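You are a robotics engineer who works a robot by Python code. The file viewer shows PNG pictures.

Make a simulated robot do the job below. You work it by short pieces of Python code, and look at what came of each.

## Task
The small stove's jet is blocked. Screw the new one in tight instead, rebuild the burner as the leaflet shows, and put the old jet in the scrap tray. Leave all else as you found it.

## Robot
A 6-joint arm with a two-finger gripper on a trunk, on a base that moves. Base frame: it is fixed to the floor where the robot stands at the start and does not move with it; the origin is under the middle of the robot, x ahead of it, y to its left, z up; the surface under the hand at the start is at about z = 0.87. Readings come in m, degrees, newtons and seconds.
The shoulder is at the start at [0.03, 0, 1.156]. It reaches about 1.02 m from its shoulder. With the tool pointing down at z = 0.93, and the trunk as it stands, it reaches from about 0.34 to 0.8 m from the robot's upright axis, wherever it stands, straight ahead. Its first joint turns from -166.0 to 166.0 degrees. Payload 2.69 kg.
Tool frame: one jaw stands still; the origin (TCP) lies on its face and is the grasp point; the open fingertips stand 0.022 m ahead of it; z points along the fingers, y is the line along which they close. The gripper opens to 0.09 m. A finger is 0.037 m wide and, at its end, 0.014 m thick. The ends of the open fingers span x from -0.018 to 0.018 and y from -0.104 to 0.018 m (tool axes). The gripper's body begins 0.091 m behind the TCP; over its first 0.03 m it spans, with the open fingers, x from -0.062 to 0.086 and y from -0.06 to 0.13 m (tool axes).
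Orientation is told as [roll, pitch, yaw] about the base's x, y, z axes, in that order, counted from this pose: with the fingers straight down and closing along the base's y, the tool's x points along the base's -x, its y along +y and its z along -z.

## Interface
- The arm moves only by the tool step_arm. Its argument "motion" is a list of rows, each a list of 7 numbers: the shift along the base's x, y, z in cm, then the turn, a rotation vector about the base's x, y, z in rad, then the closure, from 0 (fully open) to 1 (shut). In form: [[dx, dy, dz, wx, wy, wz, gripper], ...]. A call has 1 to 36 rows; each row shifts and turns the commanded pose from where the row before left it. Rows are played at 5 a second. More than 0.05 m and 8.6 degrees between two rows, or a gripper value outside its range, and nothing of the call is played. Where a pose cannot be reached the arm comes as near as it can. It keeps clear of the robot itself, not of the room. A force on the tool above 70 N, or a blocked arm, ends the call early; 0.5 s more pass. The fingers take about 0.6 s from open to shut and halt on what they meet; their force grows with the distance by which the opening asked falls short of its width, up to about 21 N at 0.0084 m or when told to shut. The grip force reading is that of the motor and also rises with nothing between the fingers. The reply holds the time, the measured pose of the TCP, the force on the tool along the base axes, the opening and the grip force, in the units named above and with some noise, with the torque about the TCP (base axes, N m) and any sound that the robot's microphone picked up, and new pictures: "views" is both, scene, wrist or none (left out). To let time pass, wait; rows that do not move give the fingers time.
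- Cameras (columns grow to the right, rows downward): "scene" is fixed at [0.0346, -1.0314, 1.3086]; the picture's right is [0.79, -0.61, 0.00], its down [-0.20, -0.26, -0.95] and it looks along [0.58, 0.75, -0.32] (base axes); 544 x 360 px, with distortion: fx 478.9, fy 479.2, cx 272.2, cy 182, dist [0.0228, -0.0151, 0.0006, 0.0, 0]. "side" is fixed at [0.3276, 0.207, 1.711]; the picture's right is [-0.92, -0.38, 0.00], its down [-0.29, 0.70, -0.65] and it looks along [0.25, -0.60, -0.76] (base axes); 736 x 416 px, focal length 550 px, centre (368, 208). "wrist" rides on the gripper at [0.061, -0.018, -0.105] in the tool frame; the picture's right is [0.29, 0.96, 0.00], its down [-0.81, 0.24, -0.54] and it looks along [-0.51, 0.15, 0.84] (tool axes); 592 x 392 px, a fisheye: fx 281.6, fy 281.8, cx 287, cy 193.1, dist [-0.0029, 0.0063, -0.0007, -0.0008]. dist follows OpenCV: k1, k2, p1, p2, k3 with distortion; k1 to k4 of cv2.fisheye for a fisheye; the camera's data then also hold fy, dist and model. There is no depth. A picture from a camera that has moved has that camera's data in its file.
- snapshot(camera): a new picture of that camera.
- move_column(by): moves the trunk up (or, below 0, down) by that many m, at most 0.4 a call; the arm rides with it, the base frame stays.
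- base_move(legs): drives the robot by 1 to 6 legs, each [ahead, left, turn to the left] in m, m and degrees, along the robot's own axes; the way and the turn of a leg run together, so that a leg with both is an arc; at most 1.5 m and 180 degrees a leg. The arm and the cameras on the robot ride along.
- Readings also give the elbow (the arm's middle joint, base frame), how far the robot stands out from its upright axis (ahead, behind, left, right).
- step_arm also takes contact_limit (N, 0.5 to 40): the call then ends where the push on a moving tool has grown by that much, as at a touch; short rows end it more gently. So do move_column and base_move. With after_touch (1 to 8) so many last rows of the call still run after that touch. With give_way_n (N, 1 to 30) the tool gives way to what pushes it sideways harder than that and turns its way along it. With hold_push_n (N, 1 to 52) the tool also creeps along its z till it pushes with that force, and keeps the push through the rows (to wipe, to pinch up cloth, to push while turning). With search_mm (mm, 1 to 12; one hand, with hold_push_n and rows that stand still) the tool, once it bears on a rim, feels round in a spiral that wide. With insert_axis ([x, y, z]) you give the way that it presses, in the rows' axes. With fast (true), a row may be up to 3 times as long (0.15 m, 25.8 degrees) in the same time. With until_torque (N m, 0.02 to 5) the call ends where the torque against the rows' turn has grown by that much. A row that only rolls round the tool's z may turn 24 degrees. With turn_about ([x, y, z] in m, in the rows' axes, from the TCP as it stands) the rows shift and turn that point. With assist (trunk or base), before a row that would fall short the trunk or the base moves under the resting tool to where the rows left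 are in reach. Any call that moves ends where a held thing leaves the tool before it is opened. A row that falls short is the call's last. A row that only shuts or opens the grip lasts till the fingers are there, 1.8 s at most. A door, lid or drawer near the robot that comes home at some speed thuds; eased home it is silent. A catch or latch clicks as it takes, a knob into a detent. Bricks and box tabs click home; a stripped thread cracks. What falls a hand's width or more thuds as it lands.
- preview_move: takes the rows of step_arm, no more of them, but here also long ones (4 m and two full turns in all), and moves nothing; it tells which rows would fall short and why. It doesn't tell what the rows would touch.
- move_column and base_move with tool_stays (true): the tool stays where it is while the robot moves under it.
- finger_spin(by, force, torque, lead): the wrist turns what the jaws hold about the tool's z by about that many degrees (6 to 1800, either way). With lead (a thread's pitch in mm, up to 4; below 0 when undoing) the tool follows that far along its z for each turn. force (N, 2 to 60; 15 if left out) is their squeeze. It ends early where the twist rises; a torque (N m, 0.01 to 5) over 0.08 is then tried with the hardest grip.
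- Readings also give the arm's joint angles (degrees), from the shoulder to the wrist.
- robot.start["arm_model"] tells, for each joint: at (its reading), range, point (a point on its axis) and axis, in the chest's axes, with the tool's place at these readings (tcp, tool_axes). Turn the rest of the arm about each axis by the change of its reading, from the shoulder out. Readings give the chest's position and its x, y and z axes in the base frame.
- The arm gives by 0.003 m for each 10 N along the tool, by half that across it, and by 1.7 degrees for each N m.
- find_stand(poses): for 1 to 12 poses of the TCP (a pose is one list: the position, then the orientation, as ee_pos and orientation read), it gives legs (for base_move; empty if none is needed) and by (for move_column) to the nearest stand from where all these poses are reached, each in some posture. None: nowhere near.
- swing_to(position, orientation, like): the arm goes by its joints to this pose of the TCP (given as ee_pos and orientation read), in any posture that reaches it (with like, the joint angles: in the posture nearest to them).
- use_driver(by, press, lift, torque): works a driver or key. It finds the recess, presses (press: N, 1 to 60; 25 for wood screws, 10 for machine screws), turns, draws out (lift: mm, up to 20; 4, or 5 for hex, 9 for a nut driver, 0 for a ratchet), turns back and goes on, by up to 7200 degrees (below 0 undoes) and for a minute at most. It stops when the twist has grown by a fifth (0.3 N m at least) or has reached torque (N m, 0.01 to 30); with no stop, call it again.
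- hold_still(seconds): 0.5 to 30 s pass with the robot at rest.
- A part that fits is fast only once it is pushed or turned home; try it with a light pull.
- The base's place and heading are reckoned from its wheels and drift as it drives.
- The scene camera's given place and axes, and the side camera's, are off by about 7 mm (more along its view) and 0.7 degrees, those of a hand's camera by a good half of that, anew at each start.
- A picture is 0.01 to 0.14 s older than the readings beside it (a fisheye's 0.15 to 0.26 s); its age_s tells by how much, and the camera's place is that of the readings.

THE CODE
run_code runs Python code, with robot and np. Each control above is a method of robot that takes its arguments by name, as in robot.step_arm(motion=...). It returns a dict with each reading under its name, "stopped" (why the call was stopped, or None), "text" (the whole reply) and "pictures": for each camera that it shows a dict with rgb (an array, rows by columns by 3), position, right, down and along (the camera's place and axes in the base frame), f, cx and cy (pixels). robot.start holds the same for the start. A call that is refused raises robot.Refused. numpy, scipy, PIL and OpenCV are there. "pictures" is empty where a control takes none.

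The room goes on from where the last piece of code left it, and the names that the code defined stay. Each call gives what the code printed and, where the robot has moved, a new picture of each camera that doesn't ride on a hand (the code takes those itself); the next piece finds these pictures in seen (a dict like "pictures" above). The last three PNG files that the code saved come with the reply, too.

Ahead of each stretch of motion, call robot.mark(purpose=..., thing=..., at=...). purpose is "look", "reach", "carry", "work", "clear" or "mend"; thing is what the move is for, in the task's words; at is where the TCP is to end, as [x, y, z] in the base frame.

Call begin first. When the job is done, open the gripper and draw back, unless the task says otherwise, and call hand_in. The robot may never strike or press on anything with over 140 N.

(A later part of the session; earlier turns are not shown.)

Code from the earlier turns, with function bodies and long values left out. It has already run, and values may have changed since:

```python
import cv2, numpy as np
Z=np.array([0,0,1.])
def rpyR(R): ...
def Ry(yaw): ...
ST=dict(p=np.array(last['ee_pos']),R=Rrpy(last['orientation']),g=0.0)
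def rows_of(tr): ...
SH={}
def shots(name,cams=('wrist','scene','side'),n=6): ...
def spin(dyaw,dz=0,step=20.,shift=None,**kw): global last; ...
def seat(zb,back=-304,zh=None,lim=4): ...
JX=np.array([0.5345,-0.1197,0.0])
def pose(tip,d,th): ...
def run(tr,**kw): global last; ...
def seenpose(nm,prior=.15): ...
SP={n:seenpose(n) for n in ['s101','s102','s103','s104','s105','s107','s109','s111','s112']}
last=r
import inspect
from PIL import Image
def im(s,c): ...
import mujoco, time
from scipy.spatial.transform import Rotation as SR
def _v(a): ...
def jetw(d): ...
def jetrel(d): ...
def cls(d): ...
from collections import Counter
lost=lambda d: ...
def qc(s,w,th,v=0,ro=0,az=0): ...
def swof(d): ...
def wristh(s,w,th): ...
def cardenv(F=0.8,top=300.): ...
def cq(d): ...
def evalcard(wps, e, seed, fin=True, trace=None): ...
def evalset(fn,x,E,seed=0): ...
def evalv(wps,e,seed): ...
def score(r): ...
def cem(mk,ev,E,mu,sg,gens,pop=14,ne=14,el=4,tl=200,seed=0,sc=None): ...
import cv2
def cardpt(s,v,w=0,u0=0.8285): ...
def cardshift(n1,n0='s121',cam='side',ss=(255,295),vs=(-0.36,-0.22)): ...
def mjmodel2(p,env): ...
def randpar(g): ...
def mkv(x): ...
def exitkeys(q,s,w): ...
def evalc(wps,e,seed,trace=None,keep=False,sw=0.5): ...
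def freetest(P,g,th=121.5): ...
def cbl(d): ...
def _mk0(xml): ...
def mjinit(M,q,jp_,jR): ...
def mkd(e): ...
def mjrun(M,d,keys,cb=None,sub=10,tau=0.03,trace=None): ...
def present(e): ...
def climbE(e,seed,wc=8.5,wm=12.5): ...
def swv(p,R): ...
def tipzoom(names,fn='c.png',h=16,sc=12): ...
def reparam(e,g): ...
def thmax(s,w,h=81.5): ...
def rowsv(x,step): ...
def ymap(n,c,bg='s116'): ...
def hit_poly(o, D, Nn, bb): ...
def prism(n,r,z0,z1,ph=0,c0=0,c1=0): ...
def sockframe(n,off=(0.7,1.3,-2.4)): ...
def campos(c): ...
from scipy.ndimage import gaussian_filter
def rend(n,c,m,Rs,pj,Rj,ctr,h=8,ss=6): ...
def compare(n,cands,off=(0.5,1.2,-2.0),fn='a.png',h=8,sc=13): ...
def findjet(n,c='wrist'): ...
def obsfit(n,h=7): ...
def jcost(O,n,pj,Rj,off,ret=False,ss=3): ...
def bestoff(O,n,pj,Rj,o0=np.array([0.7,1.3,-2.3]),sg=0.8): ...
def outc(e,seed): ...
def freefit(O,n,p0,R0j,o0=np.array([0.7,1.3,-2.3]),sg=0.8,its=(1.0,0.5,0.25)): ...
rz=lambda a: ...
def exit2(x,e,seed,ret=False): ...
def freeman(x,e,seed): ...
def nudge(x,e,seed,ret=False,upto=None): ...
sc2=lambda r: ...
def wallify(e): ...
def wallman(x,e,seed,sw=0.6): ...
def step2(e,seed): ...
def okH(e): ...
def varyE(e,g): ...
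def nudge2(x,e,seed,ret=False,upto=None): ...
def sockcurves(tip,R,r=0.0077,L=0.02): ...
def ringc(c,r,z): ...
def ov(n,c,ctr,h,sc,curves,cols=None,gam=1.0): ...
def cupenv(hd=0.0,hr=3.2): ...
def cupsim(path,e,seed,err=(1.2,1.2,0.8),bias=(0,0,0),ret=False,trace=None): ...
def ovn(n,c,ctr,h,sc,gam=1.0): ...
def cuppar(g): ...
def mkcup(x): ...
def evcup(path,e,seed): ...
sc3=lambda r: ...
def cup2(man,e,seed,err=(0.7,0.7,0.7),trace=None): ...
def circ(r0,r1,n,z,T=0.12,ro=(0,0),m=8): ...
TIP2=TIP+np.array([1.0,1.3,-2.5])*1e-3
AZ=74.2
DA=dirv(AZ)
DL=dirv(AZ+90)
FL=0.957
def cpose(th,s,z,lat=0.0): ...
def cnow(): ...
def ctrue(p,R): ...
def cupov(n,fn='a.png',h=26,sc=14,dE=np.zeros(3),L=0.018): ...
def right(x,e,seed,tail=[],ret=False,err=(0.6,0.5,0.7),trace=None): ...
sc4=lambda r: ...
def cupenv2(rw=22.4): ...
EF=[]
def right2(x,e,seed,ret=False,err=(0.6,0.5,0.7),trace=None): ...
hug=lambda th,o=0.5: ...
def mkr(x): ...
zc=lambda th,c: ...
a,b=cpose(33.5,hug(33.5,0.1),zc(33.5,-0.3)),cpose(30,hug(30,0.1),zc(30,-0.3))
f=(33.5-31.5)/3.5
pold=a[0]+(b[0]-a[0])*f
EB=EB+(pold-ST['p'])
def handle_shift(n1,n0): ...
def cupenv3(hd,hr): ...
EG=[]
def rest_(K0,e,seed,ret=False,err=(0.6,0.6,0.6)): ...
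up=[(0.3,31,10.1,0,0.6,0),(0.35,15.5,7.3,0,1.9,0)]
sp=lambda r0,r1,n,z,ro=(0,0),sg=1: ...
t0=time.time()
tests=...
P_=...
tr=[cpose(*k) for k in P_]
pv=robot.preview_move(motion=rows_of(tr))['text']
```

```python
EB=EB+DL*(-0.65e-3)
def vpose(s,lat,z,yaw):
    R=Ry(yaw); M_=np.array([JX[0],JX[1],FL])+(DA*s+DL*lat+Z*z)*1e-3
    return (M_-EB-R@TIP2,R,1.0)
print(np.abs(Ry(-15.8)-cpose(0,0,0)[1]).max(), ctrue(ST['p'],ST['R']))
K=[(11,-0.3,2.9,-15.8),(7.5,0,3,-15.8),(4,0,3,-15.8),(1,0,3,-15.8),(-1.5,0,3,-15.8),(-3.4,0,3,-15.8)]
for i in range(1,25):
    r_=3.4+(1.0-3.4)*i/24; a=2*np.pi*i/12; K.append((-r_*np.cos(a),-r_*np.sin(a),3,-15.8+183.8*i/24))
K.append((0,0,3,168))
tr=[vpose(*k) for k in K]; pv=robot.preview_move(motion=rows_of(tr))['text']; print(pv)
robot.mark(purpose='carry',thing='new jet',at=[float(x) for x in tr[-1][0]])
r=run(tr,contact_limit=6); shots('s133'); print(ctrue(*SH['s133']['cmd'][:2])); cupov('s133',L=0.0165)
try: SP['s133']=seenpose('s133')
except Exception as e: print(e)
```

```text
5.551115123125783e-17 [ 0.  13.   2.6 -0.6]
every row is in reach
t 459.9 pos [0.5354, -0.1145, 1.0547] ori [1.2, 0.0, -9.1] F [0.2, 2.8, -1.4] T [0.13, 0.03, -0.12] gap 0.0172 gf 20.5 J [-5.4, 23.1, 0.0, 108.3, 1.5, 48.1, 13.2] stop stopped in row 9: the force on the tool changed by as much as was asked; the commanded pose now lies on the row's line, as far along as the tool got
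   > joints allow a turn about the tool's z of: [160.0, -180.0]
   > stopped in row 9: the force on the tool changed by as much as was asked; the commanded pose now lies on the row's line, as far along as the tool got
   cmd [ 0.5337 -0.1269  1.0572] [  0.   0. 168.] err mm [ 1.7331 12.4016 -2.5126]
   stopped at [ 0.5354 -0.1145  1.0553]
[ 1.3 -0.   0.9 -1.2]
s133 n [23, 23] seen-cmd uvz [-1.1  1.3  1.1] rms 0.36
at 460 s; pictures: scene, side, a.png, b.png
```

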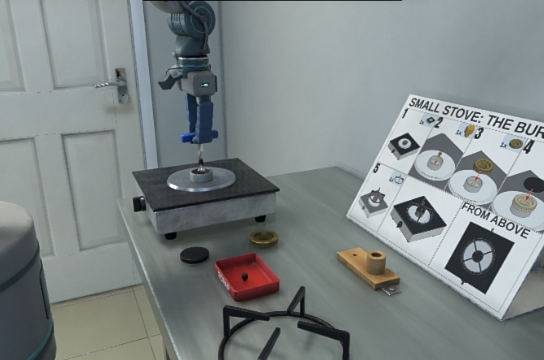

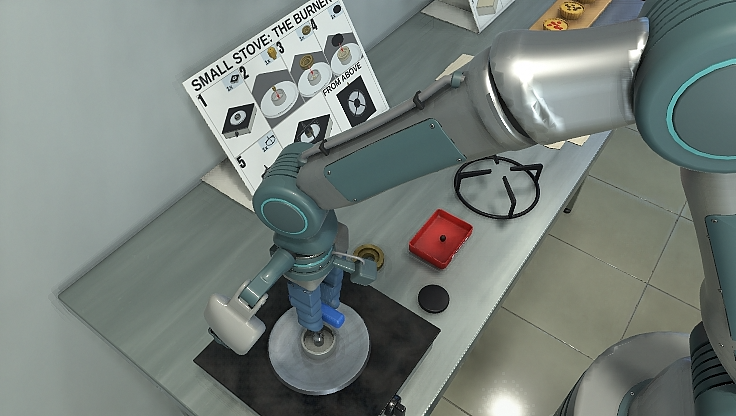

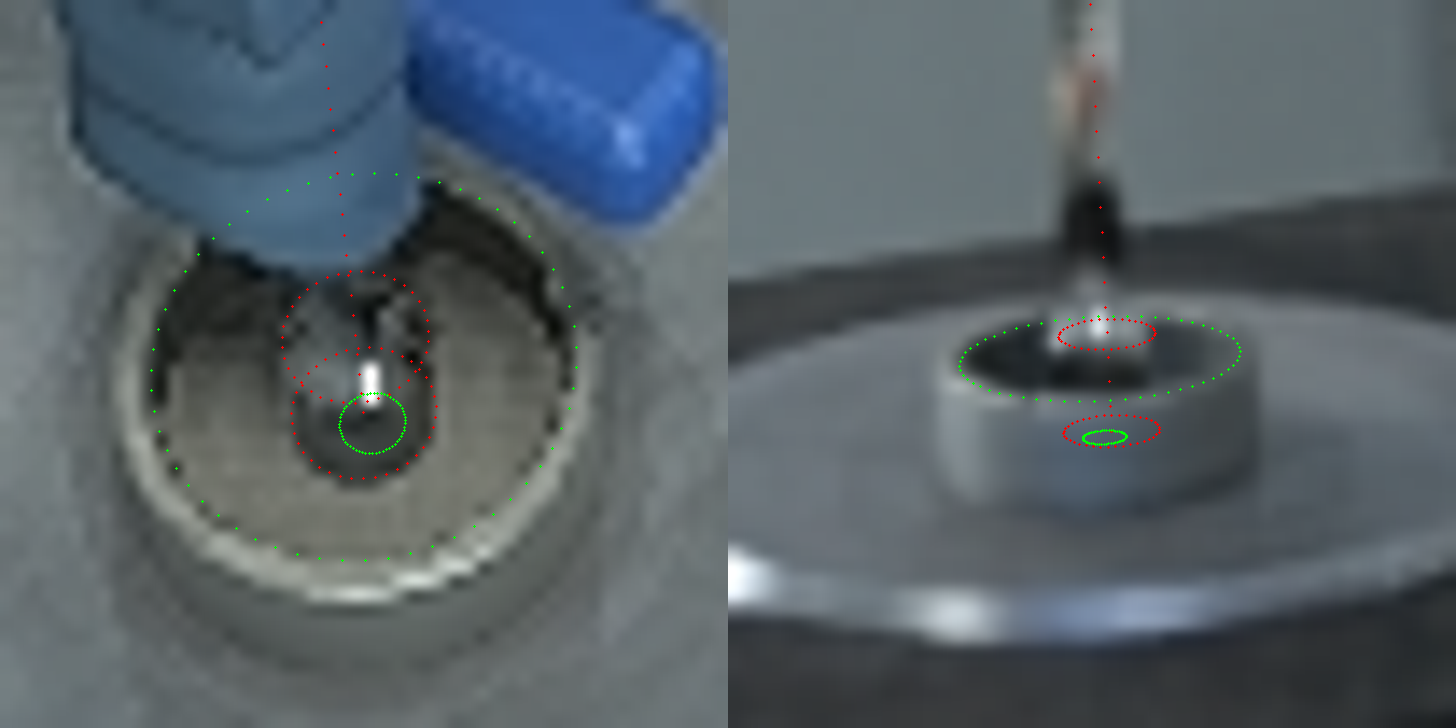

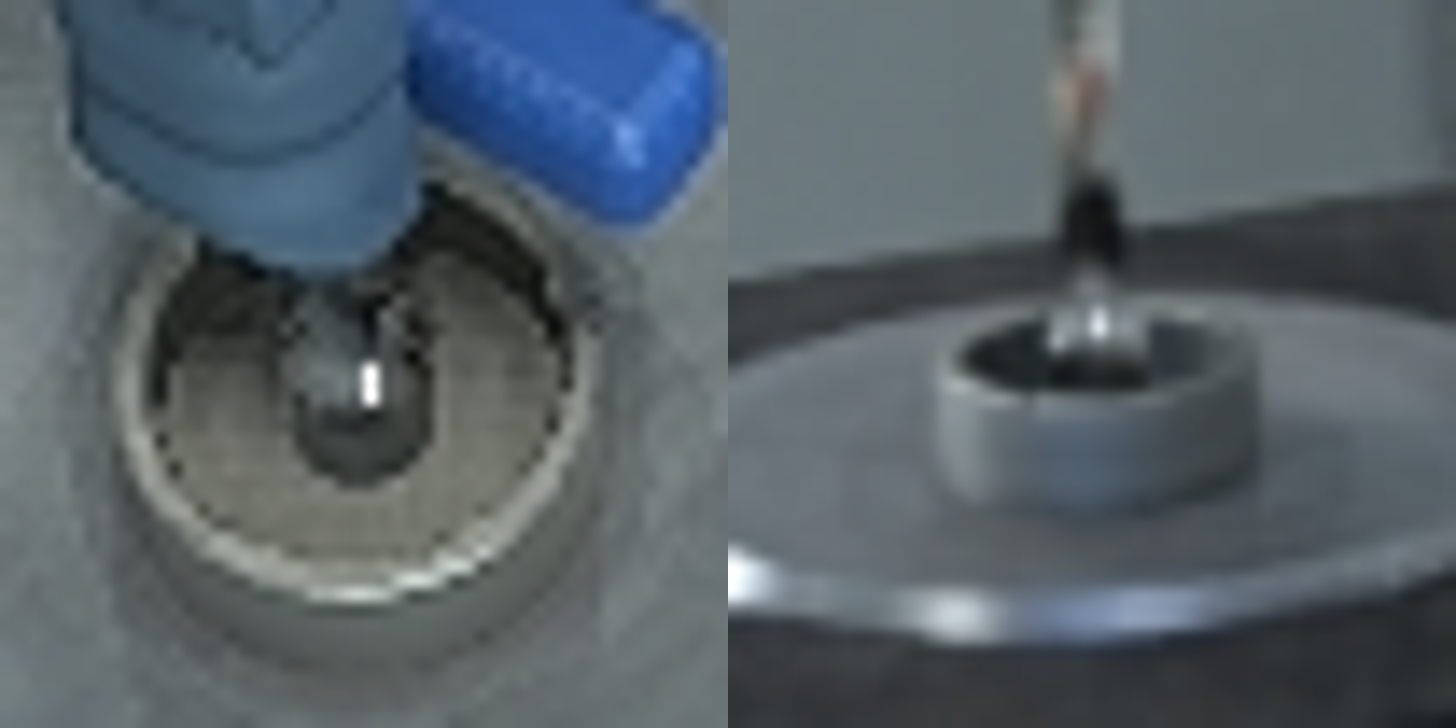

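```python
pc=vpose(-2.9,-1.4,3,-9.1); ST['p']=pc[0].copy(); ST['R']=pc[1].copy()
tr=[vpose(-1.2,-0.6,3,-9.1),vpose(0,0,3,-9.1),vpose(0,0,3,-9.1),vpose(0,0,3,-9.1),vpose(0,0,3,-9.1)]
robot.mark(purpose='work',thing='new jet',at=[float(x) for x in tr[-1][0]])
r=run(tr); print(last.get('mean force')); shots('s134'); cupov('s134',L=0.0165)
try: SP['s134']=seenpose('s134')
except Exception as e: print(e)
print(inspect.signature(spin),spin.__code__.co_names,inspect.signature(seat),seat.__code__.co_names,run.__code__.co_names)
```

```text
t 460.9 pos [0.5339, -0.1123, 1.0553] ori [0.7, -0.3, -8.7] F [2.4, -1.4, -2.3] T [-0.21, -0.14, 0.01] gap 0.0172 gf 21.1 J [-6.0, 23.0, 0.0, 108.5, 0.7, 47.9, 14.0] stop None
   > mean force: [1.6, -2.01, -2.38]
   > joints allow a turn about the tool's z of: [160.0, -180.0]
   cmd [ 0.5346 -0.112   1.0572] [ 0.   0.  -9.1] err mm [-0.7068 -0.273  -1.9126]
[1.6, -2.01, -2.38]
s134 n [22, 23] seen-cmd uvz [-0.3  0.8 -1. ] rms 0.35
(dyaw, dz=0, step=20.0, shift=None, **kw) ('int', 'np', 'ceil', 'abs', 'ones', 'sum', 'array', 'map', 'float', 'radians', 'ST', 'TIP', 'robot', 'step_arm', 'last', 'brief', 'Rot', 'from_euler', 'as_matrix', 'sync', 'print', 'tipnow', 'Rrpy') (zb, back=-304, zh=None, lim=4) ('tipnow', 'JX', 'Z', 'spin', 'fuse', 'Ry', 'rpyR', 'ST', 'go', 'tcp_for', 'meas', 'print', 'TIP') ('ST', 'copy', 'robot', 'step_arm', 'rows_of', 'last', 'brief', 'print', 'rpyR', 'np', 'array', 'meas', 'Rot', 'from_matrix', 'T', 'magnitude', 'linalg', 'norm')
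at 461 s; pictures: scene, side, a.png, b.png
```

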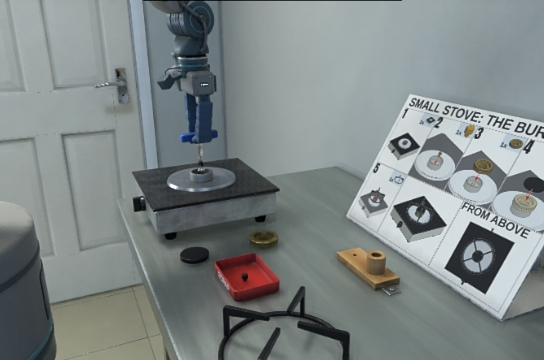

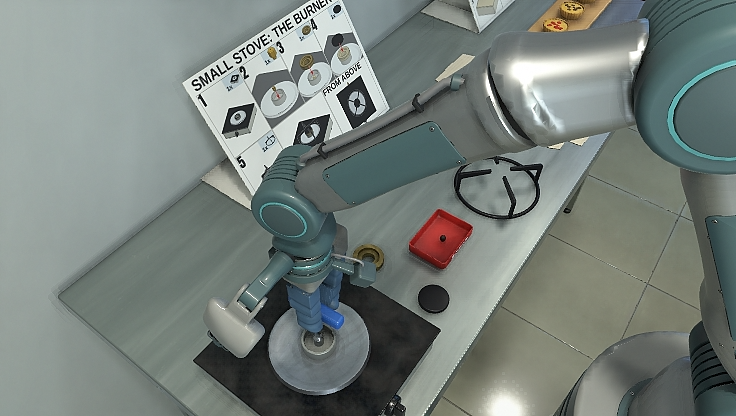

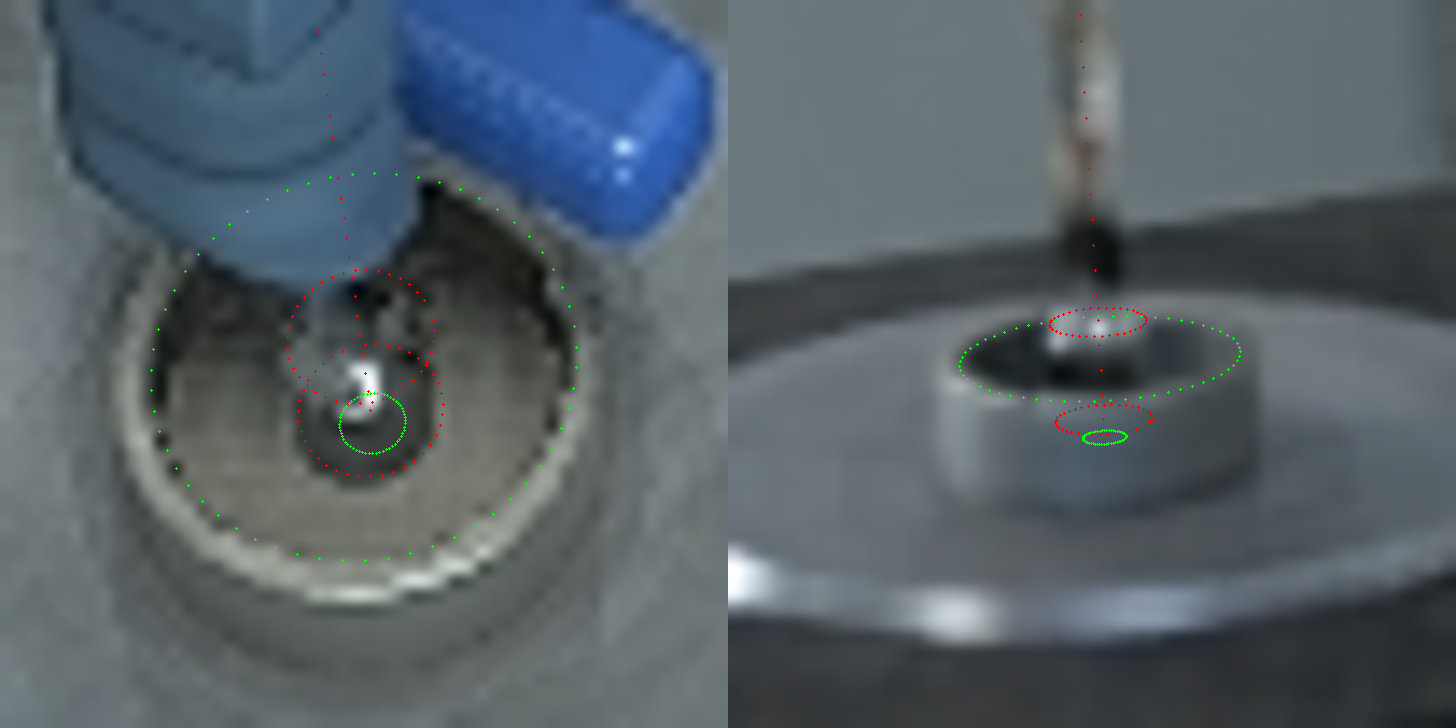

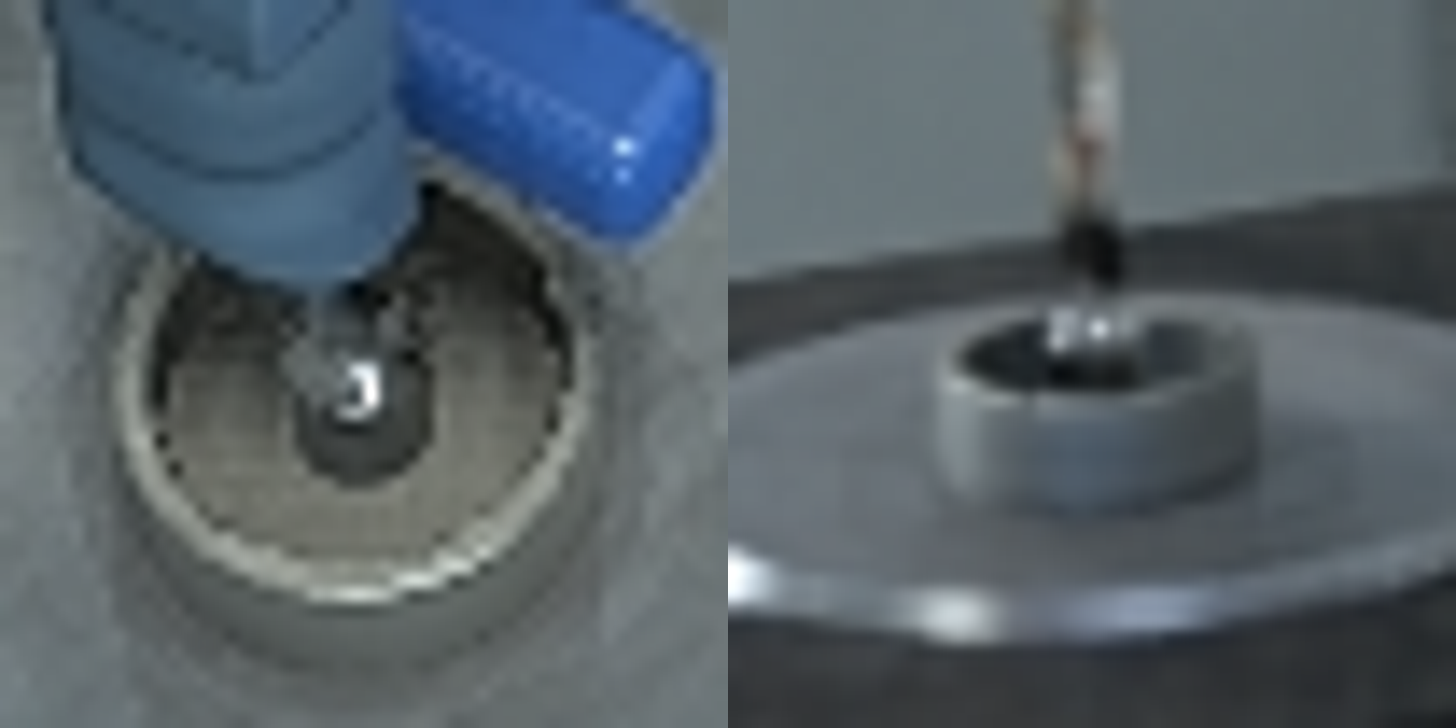

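```python
TIP2=np.array([-1.4,-8.0,96.5])*1e-3
ST['R']=SR.from_rotvec([np.radians(0.6),0,0]).as_matrix()@ST['R']
pn=ST['p']+np.array([1.0,-1.3,0])*1e-3; mouth=pn+ST['R']@TIP2
EB=np.array([JX[0]-mouth[0],JX[1]-mouth[1],EB[2]]); print(np.round(EB*1e3,1),ctrue(ST['p'],ST['R']))
def yawnow(): return np.degrees(np.arctan2(-ST['R'][1,0],-ST['R'][0,0]))
def turn(y1,z0,z1,step=18,hold=2,**kw):
    y0=yawnow(); n=int(np.ceil(abs(y1-y0)/step)); w=np.ones(n); w[0]=0.5; w[-1]=0.6
    while abs(y1-y0)*w.max()/w.sum()>step: w=np.r_[w[:1],1,w[1:]]
    f=np.cumsum(w)/w.sum(); tr=[vpose(0,0,z0+(z1-z0)*a,y0+(y1-y0)*a) for a in f]; tr+=[tr[-1]]*hold
    return tr
tr=turn(-160,2,0.8,step=14); print(len(tr),round(yawnow(),1))
pv=robot.preview_move(motion=rows_of(tr))['text']; print(pv)
robot.mark(purpose='work',thing='new jet',at=[float(x) for x in tr[-1][0]])
r=run(tr,fast=True,until_torque=0.3); print(last.get('mean force'),ctrue(ST['p'],ST['R']))
```

```text
[-1.2  0.7 -0.7] [0.6 1.  2.9 1.3]
14 -9.1
every row is in reach
t 463.8 pos [0.5393, -0.1261, 1.0546] ori [0.1, -0.4, -159.5] F [-0.9, 1.2, 0.2] T [0.17, 0.0, 0.01] gap 0.0172 gf 21.0 J [-4.7, 24.0, 0.0, 107.1, -0.3, 49.1, 163.9] stop None
   > mean force: [-1.14, 1.65, 0.72]
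   > joints allow a turn about the tool's z of: [0.0, -330.0]
   cmd [ 0.5398 -0.1275  1.055 ] [   0.    0. -160.] err mm [-0.4757  1.3755 -0.4126]
[-1.14, 1.65, 0.72] [0.  0.  0.8 0. ]
at 464 s; pictures: scene, side
```

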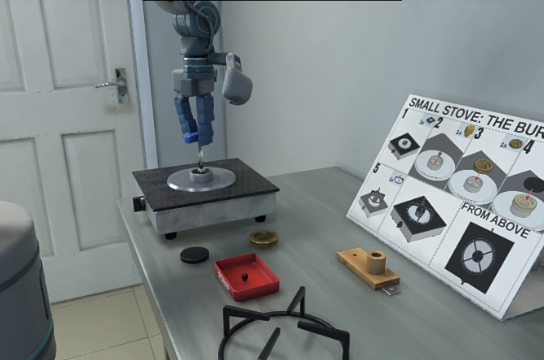

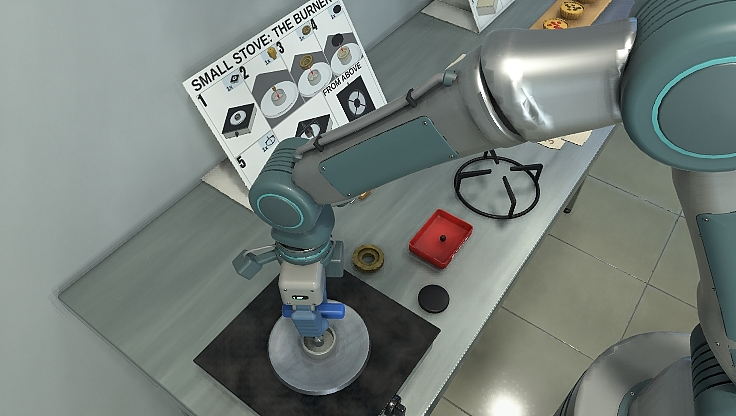

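```python
A2=(Ry(-160)-Ry(-9.1))[:2,:2]; dl=np.linalg.solve(A2,np.array([-0.75,1.05])*1e-3)
TIP2[:2]-=dl; EB[:2]+=Ry(-9.1)[:2,:2]@dl; print(np.round(TIP2*1e3,1),np.round(EB*1e3,1),ctrue(ST['p'],ST['R']))
def windback(yb=144,zl=16.5):
    y0=yawnow(); z0=ctrue(ST['p'],ST['R'])[2]
    tr=[vpose(0,0,z0+0.22*(zl-z0),y0+3),vpose(0,0,z0+0.65*(zl-z0),y0+4),vpose(0,0,zl-0.7,y0+4),vpose(0,0,zl,y0+14)]
    n=int(np.ceil((yb-y0-14-10)/23.5)); tr+=[vpose(0,0,zl,y0+14+(yb-y0-24)*(i+1)/n) for i in range(n)]+[vpose(0,0,zl,yb)]
    return tr
tr=windback(); pv=robot.preview_move(motion=rows_of(tr))['text']; print(pv,len(tr))
robot.mark(purpose='work',thing='new jet',at=[float(x) for x in tr[-1][0]])
r=run(tr,fast=True); shots('s135'); cupov('s135',L=0.0165)
```

```text
[-1.1 -7.4 96.5] [-1.   0.1 -0.7] [ 0.  -0.8  0.8 -1. ]
every row is in reach 17
t 467.7 pos [0.5301, -0.1256, 1.0696] ori [0.4, 0.1, 144.1] F [-0.4, -0.1, -0.7] T [0.04, -0.02, 0.0] gap 0.0172 gf 20.9 J [-4.9, 21.7, 0.0, 108.0, -0.6, 50.2, -139.1] stop None
   > joints allow a turn about the tool's z of: [310.0, -30.0]
   cmd [ 0.532  -0.1264  1.0707] [  0.   0. 144.] err mm [-1.8842  0.8465 -1.1126]
at 468 s; pictures: scene, side, a.png, b.png
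```

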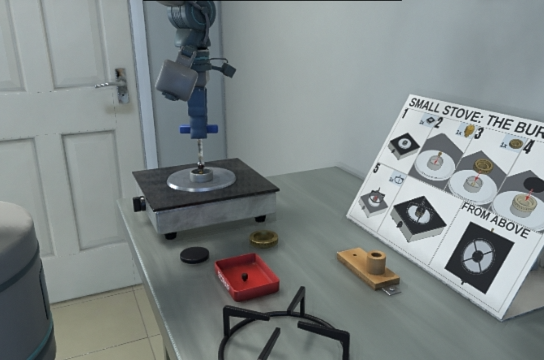

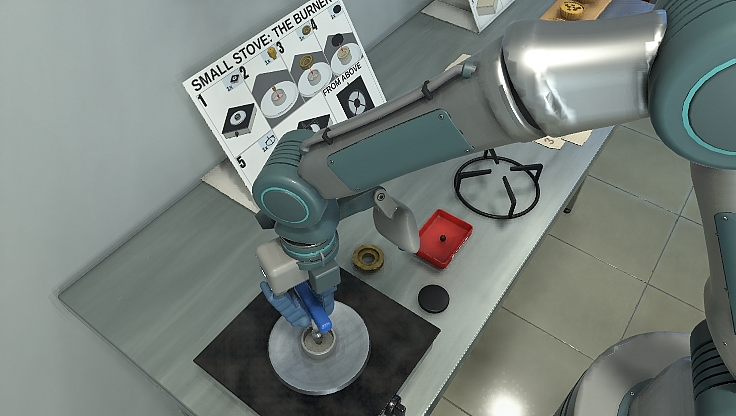

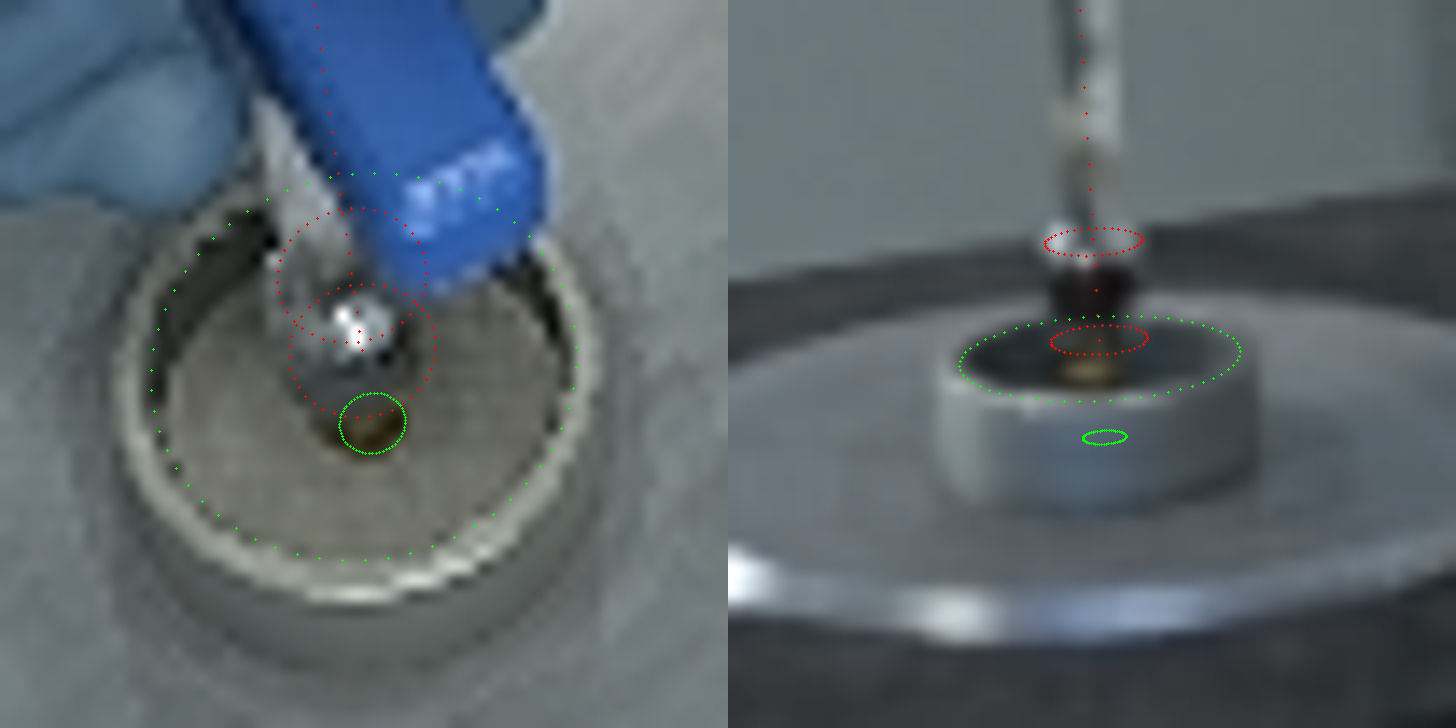

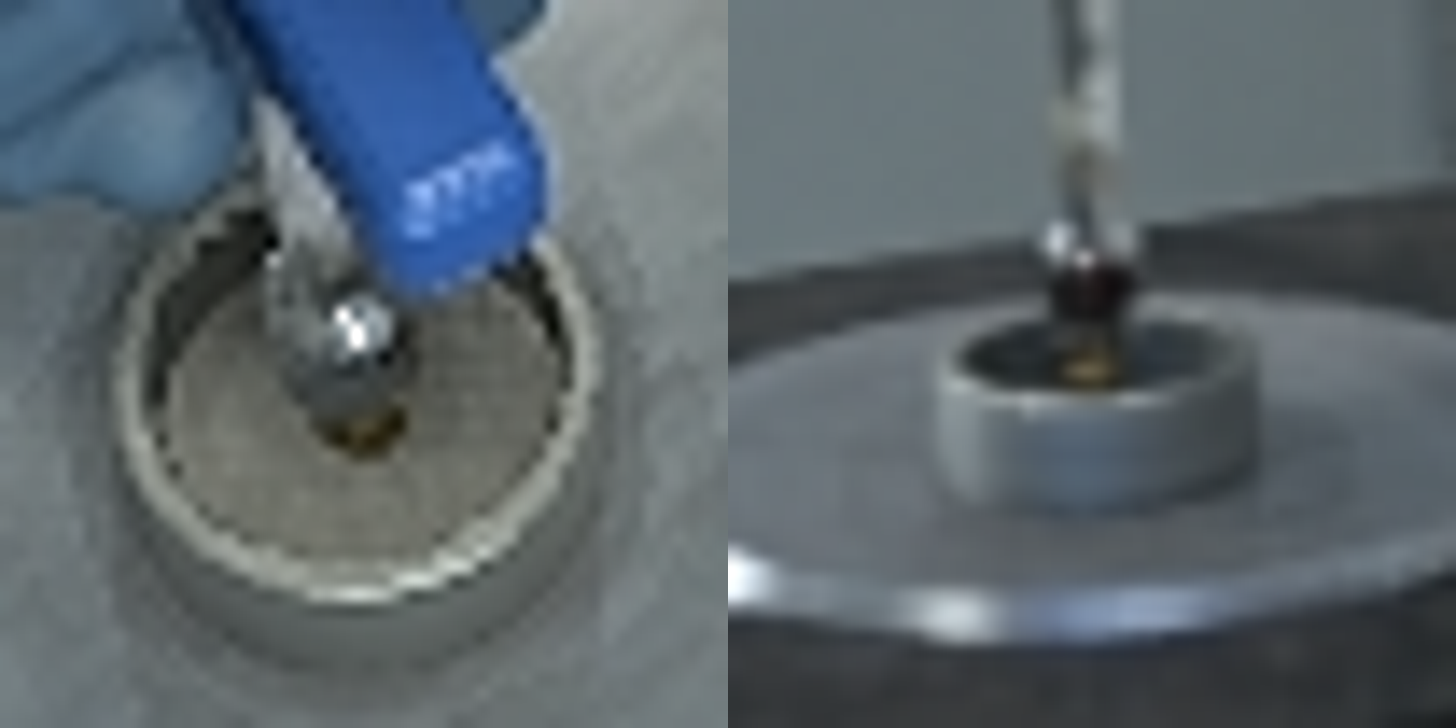

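```python
EB[0]+=0.0004
def reseat(zb=1.0,lim=5):
    y=yawnow(); z0=ctrue(ST['p'],ST['R'])[2]
    tr=[vpose(0,0,z0+(zb-z0)*f,y) for f in (0.25,0.5,0.75,1.0)]
    robot.mark(purpose='work',thing='new jet',at=[float(x) for x in tr[-1][0]])
    run(tr,contact_limit=lim)
    if last['stopped']:
        z=(np.array(last['ee_pos'])[2]+EB[2]-TIP2[2]-FL)*1e3; pc=vpose(0,0,z,y); ST['p']=pc[0].copy(); ST['R']=pc[1].copy(); print('stopped at z',round(z,1)); return z<3
    return True
def drive(y1=-160,z0=1.0,z1=0.6,step=18,ut=0.3,fast=True):
    tr=turn(y1,z0,z1,step=step); robot.mark(purpose='work',thing='new jet',at=[float(x) for x in tr[-1][0]])
    kw=dict(until_torque=ut); 
    if fast: kw['fast']=True
    run(tr,**kw); return not last['stopped']
if reseat(): drive()
```

```text
t 468.8 pos [0.531, -0.1257, 1.0546] ori [0.3, -0.1, 144.6] F [-0.2, -0.7, 1.1] T [-0.01, 0.03, -0.03] gap 0.0172 gf 21.4 J [-4.8, 23.1, 0.0, 108.6, -0.1, 48.6, -140.1] stop None
   > joints allow a turn about the tool's z of: [310.0, -30.0]
   cmd [ 0.5316 -0.1264  1.0552] [  0.   0. 144.] err mm [-0.5842  0.7465 -0.6126]
t 473.1 pos [0.5387, -0.126, 1.0527] ori [0.4, -0.1, -159.1] F [1.4, 0.8, -2.3] T [0.08, -0.09, 0.01] gap 0.0172 gf 21.5 J [-4.8, 23.6, 0.0, 107.7, -0.5, 48.4, 164.0] stop None
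   > mean force: [0.55, 1.11, -1.29]
   > joints allow a turn about the tool's z of: [0.0, -330.0]
   cmd [ 0.5386 -0.1264  1.0548] [   0.    0. -160.] err mm [ 0.0743  0.4255 -2.1126]
at 473 s; pictures: scene, side
```

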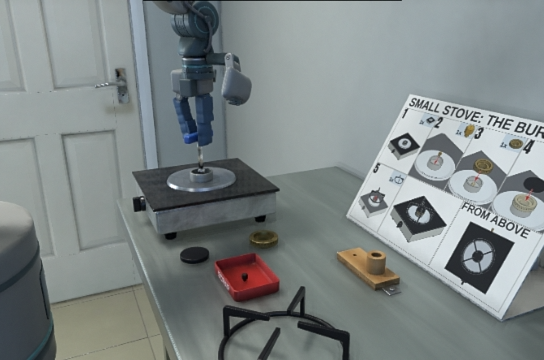

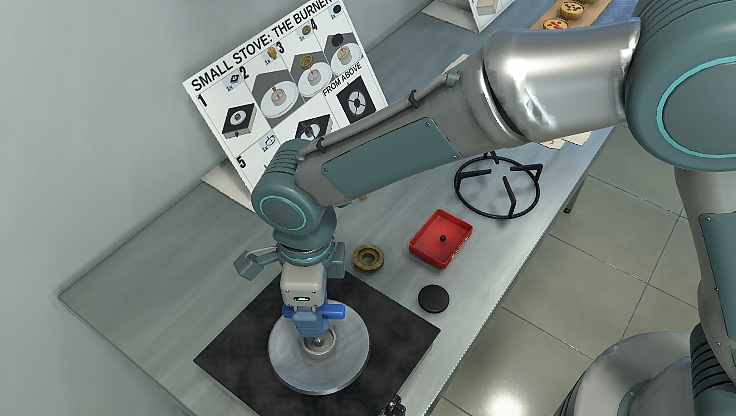

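```python
def back(nm):
    tr=windback(); robot.mark(purpose='work',thing='new jet',at=[float(x) for x in tr[-1][0]]); run(tr,fast=True); shots(nm)
def jetrow(names,fn='a.png'):
    ctr=np.array([JX[0],JX[1],0.964])
    Image.fromarray(np.vstack([np.hstack([ov(n,c,ctr,10,18,[ringc(JX,0.0052,0.957)],['lime'],gam=0.75) for n in names]) for c in ('side','scene')])).save(fn)
back('s136')
if reseat(0.6): drive(z0=0.6,z1=0.0)
jetrow(['s135','s136'])
```

```text
t 477.0 pos [0.5316, -0.1243, 1.0707] ori [0.7, -0.1, 144.0] F [-0.5, 0.3, -1.1] T [-0.02, 0.0, -0.03] gap 0.0172 gf 21.2 J [-5.0, 21.9, 0.0, 107.6, -0.6, 50.9, -139.0] stop None
   > joints allow a turn about the tool's z of: [310.0, -30.0]
   cmd [ 0.5316 -0.1264  1.0707] [  0.   0. 144.] err mm [ 0.0158  2.1465 -0.0126]
t 478.2 pos [0.5311, -0.1251, 1.0548] ori [0.2, 0.2, 144.0] F [2.0, -1.3, -1.1] T [-0.16, -0.23, -0.03] gap 0.0172 gf 20.6 J [-4.9, 22.8, 0.0, 109.0, -0.3, 48.1, -139.3] stop None
   > joints allow a turn about the tool's z of: [310.0, -30.0]
   cmd [ 0.5316 -0.1264  1.0548] [  0.   0. 144.] err mm [-0.4842  1.3465 -0.0126]
t 482.3 pos [0.538, -0.1242, 1.0554] ori [0.6, -0.1, -159.9] F [1.6, -0.2, -0.3] T [-0.11, -0.06, 0.0] gap 0.0172 gf 21.0 J [-5.1, 23.6, 0.0, 107.7, -0.8, 48.5, 165.1] stop None
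   > mean force: [1.09, -1.16, -1.36]
   > joints allow a turn about the tool's z of: [0.0, -330.0]
   cmd [ 0.5386 -0.1264  1.0542] [   0.    0. -160.] err mm [-0.6257  2.2255  1.1874]
at 482 s; pictures: scene, side, a.png
```

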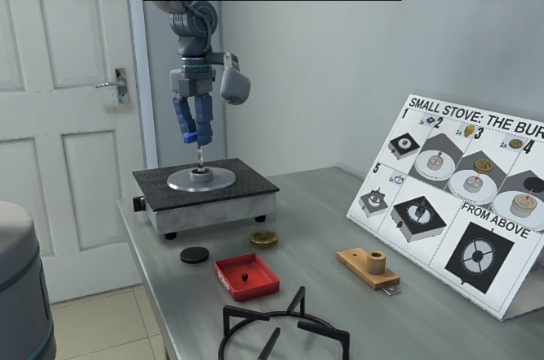

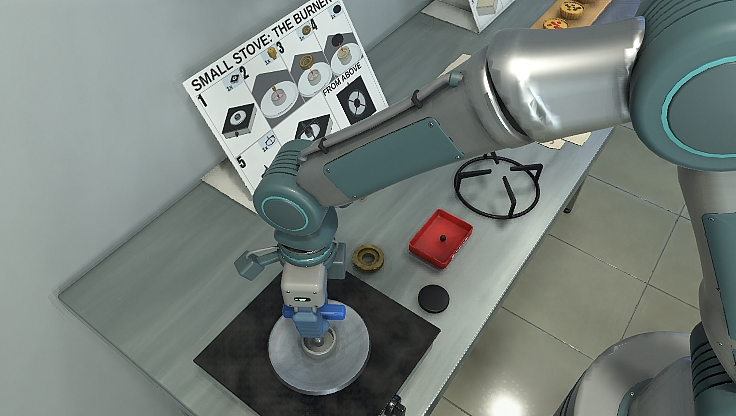

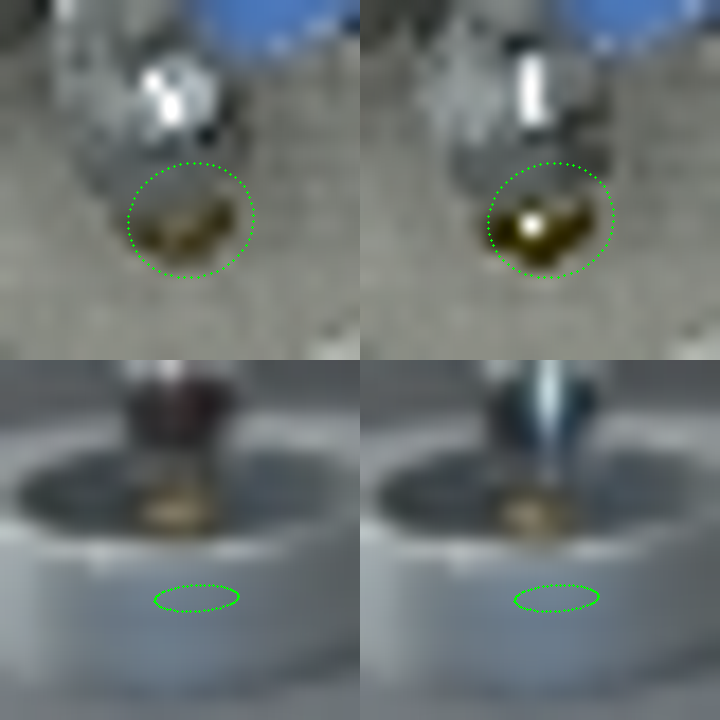

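```python
EB[:2]-=np.array([0.7,-0.6])*1e-3
back('s137')
if reseat(0.3): ok=drive(z0=0.3,z1=-0.2,ut=0.2)
print(ok,round(yawnow(),1))
jetrow(['s135','s136','s137'])
```

```text
t 486.3 pos [0.5314, -0.1244, 1.071] ori [0.7, -0.1, 144.0] F [-0.2, -0.3, -1.2] T [-0.02, 0.01, 0.0] gap 0.0172 gf 20.8 J [-5.0, 21.9, 0.0, 107.5, -0.7, 50.8, -139.0] stop None
   > joints allow a turn about the tool's z of: [310.0, -30.0]
   cmd [ 0.5323 -0.127   1.0707] [  0.   0. 144.] err mm [-0.8842  2.6465  0.2874]
t 487.5 pos [0.5319, -0.1251, 1.0553] ori [0.6, 0.0, 143.9] F [0.5, -0.4, 0.7] T [0.0, -0.07, 0.02] gap 0.0172 gf 20.5 J [-5.0, 23.1, 0.0, 108.6, -0.7, 48.4, -138.9] stop None
   > joints allow a turn about the tool's z of: [310.0, -30.0]
   cmd [ 0.5323 -0.127   1.0545] [  0.   0. 144.] err mm [-0.3842  1.9465  0.7874]
t 491.7 pos [0.5391, -0.1268, 1.0535] ori [0.1, 0.2, -159.4] F [-1.3, 1.1, 0.0] T [0.13, 0.06, 0.04] gap 0.0172 gf 20.9 J [-4.6, 23.7, 0.0, 107.7, -0.1, 48.3, 163.9] stop None
   > mean force: [-0.74, 0.48, 1.65]
   > joints allow a turn about the tool's z of: [0.0, -330.0]
   cmd [ 0.5393 -0.127   1.054 ] [   0.    0. -160.] err mm [-0.2257  0.2255 -0.5126]
True -160.0
at 492 s; pictures: scene, side, a.png
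```

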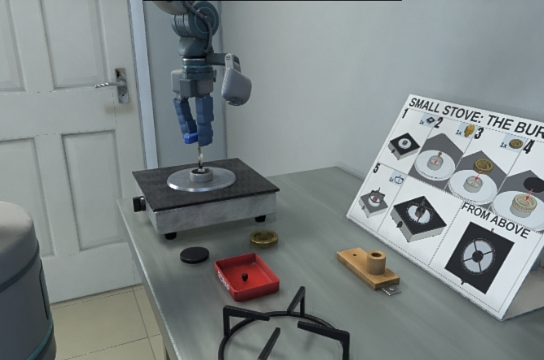

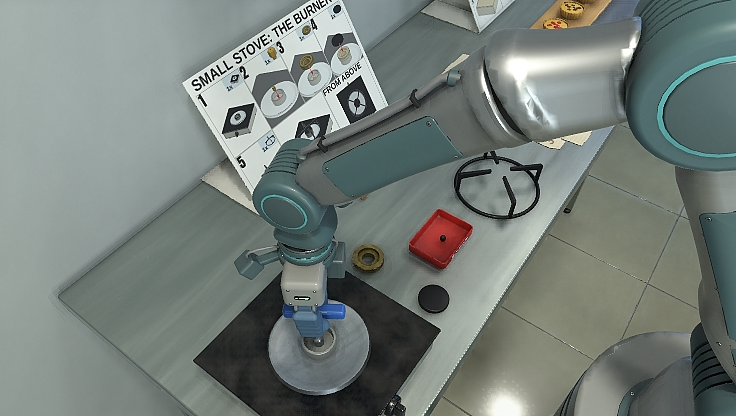

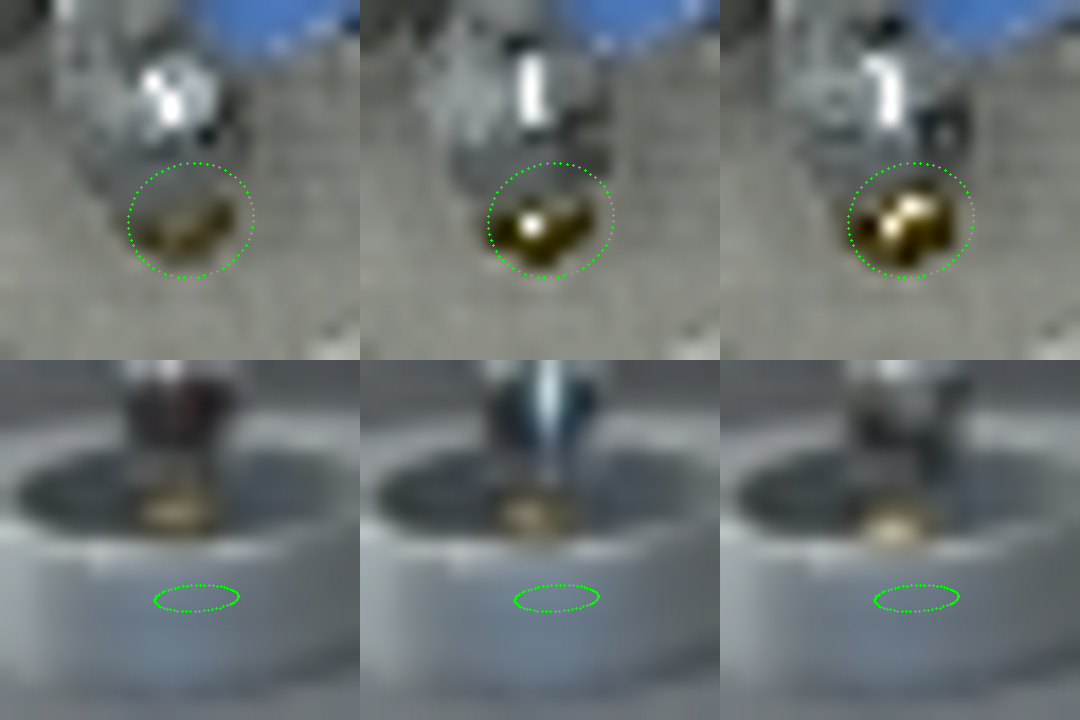

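```python
back('s138')
if reseat(0.5): ok=drive(z0=0.5,z1=0.3,ut=0.2,step=12)
print(ok,round(yawnow(),1)); print(last['text'][:900])
jetrow(['s135','s136','s137','s138'])
```

```text
t 495.7 pos [0.5314, -0.1251, 1.0713] ori [0.8, 0.0, 143.9] F [0.0, 0.2, -0.4] T [-0.01, -0.03, 0.03] gap 0.0172 gf 20.3 J [-5.1, 21.8, 0.0, 107.6, -0.7, 50.8, -138.7] stop None
   > joints allow a turn about the tool's z of: [310.0, -30.0]
   cmd [ 0.5323 -0.127   1.0707] [  0.   0. 144.] err mm [-0.8842  1.9465  0.5874]
t 496.9 pos [0.5313, -0.1254, 1.0548] ori [0.3, 0.1, 144.0] F [1.1, 0.0, -0.2] T [-0.09, -0.07, 0.0] gap 0.0172 gf 20.6 J [-4.8, 22.8, 0.0, 108.9, -0.4, 48.3, -139.2] stop None
   > joints allow a turn about the tool's z of: [310.0, -30.0]
   cmd [ 0.5323 -0.127   1.0547] [  0.   0. 144.] err mm [-0.9842  1.6465  0.0874]
t 502.8 pos [0.5379, -0.1258, 1.0549] ori [0.4, -0.3, -159.5] F [-2.1, 0.7, -0.3] T [0.04, 0.16, -0.02] gap 0.0172 gf 20.5 J [-4.9, 23.8, 0.0, 107.2, -0.7, 49.0, 164.5] stop None
   > mean force: [-1.89, 0.13, 0.38]
   > joints allow a turn about the tool's z of: [0.0, -330.0]
   cmd [ 0.5393 -0.127   1.0545] [   0.    0. -160.] err mm [-1.4257  1.2255  0.3874]
True -160.0
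t: 502.8
ee_pos: [0.5379, -0.1258, 1.0549]
orientation: [0.4, -0.3, -159.5]
wrist_force: [-2.1, 0.7, -0.3]
mean force: [-1.89, 0.13, 0.38]
wrist_torque: [0.04, 0.16, -0.02]
finger_gap: 0.0172
finger_force: 20.5
joint angles: [-4.9, 23.8, 0.0, 107.2, -0.7, 49.0, 164.5]
elbow: [0.2268, -0.1488, 1.5118]
joints allow a turn about the tool's z of: [0.0, -330.0]
trunk travel left (down, up): [-0.225, 0.315]
robot x, y, heading: [-0.0012, -0.1664, -0.3]
stands out: [0.615, 0.27, 0.27, 0.27]
chest position: [0.0023, -0.164, 1.1571]
chest axes: [[1.0, -0.0054, -0.0025], [0.0054, 1.0, -0.0002], [0.0025, 0.0002, 1.0]]
at 503 s; pictures: scene, side, a.png
```

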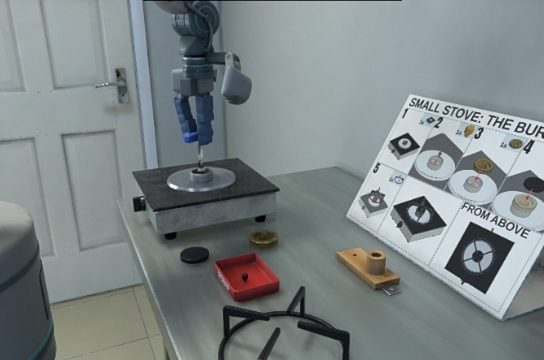

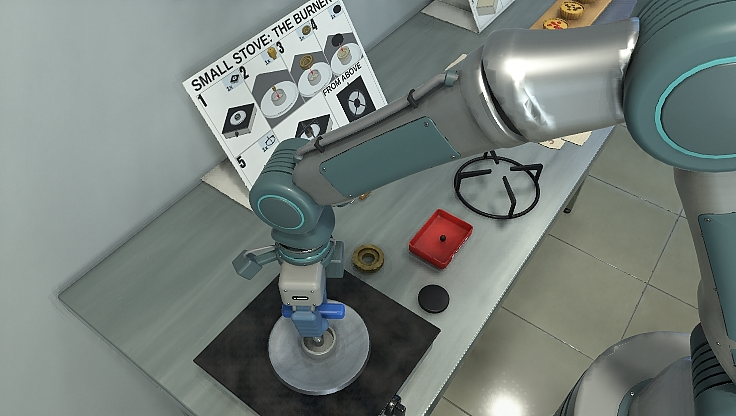

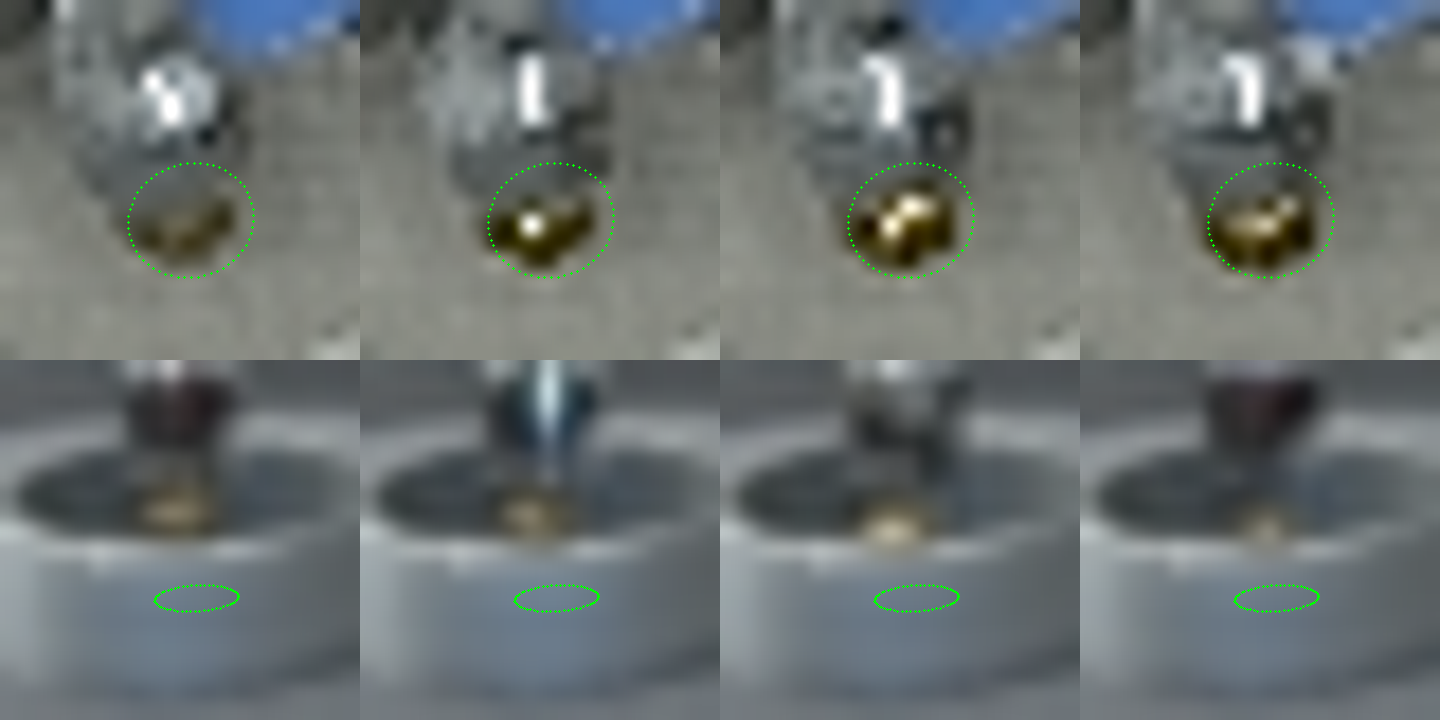

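```python
back('s139')
if reseat(0.5): ok=drive(z0=0.5,z1=0.3,ut=0.2,step=12)
print(ok,round(yawnow(),1)); print(last['text'][:500])
jetrow(['s136','s137','s138','s139'])
```

```text
t 506.8 pos [0.531, -0.1255, 1.0704] ori [0.3, 0.0, 143.9] F [-0.2, 0.2, -1.2] T [0.01, 0.0, -0.01] gap 0.0172 gf 20.9 J [-4.8, 21.7, 0.0, 107.8, -0.3, 50.6, -139.2] stop None
   > joints allow a turn about the tool's z of: [310.0, -30.0]
   cmd [ 0.5323 -0.127   1.0707] [  0.   0. 144.] err mm [-1.2842  1.5465 -0.3126]
t 508.1 pos [0.5311, -0.1254, 1.0556] ori [0.3, 0.0, 143.9] F [0.2, -0.1, -1.0] T [-0.01, 0.0, 0.01] gap 0.0172 gf 20.7 J [-4.9, 22.9, 0.0, 108.7, -0.3, 48.5, -139.1] stop None
   > joints allow a turn about the tool's z of: [310.0, -30.0]
   cmd [ 0.5323 -0.127   1.0547] [  0.   0. 144.] err mm [-1.1842  1.6465  0.8874]
t 510.5 pos [0.5272, -0.1136, 1.0539] ori [0.0, 0.4, 53.5] F [0.9, -0.7, -0.6] T [-0.06, 0.01, -0.02] gap 0.0172 gf 20.8 J [-6.2, 22.7, 0.0, 109.2, -0.4, 48.1, -47.2] stop stopped in row 10: the torque grew by the amount asked; the commanded pose is now the measured one
   > joints allow a turn about the tool's z of: [220.0, -120.0]
   > stopped in row 10: the torque grew by the amount asked; the commanded pose is now the measured one
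   cmd [ 0.5393 -0.127   1.0545] [   0.    0. -160.] err mm [-12.1257  13.4255  -0.6126]
   stopped at [ 0.5263 -0.1139  1.0541]
False 53.5
t: 510.5
ee_pos: [0.5272, -0.1136, 1.0539]
orientation: [0.0, 0.4, 53.5]
wrist_force: [0.9, -0.7, -0.6]
wrist_torque: [-0.06, 0.01, -0.02]
finger_gap: 0.0172
finger_force: 20.8
joint angles: [-6.2, 22.7, 0.0, 109.2, -0.4, 48.1, -47.2]
elbow: [0.2221, -0.1443, 1.5128]
joints allow a turn about the tool's z of: [220.0, -120.0]
trunk travel left (down, up): [-0.225, 0.315]
robot x, y, heading: [-0.0012, -0.1665, -0.3]
stands out: [0.591, 0.27, 0.27, 0.27]
chest position: [0.0026, -0.1641, 1.1571]
c
at 511 s; pictures: scene, side, a.png
```

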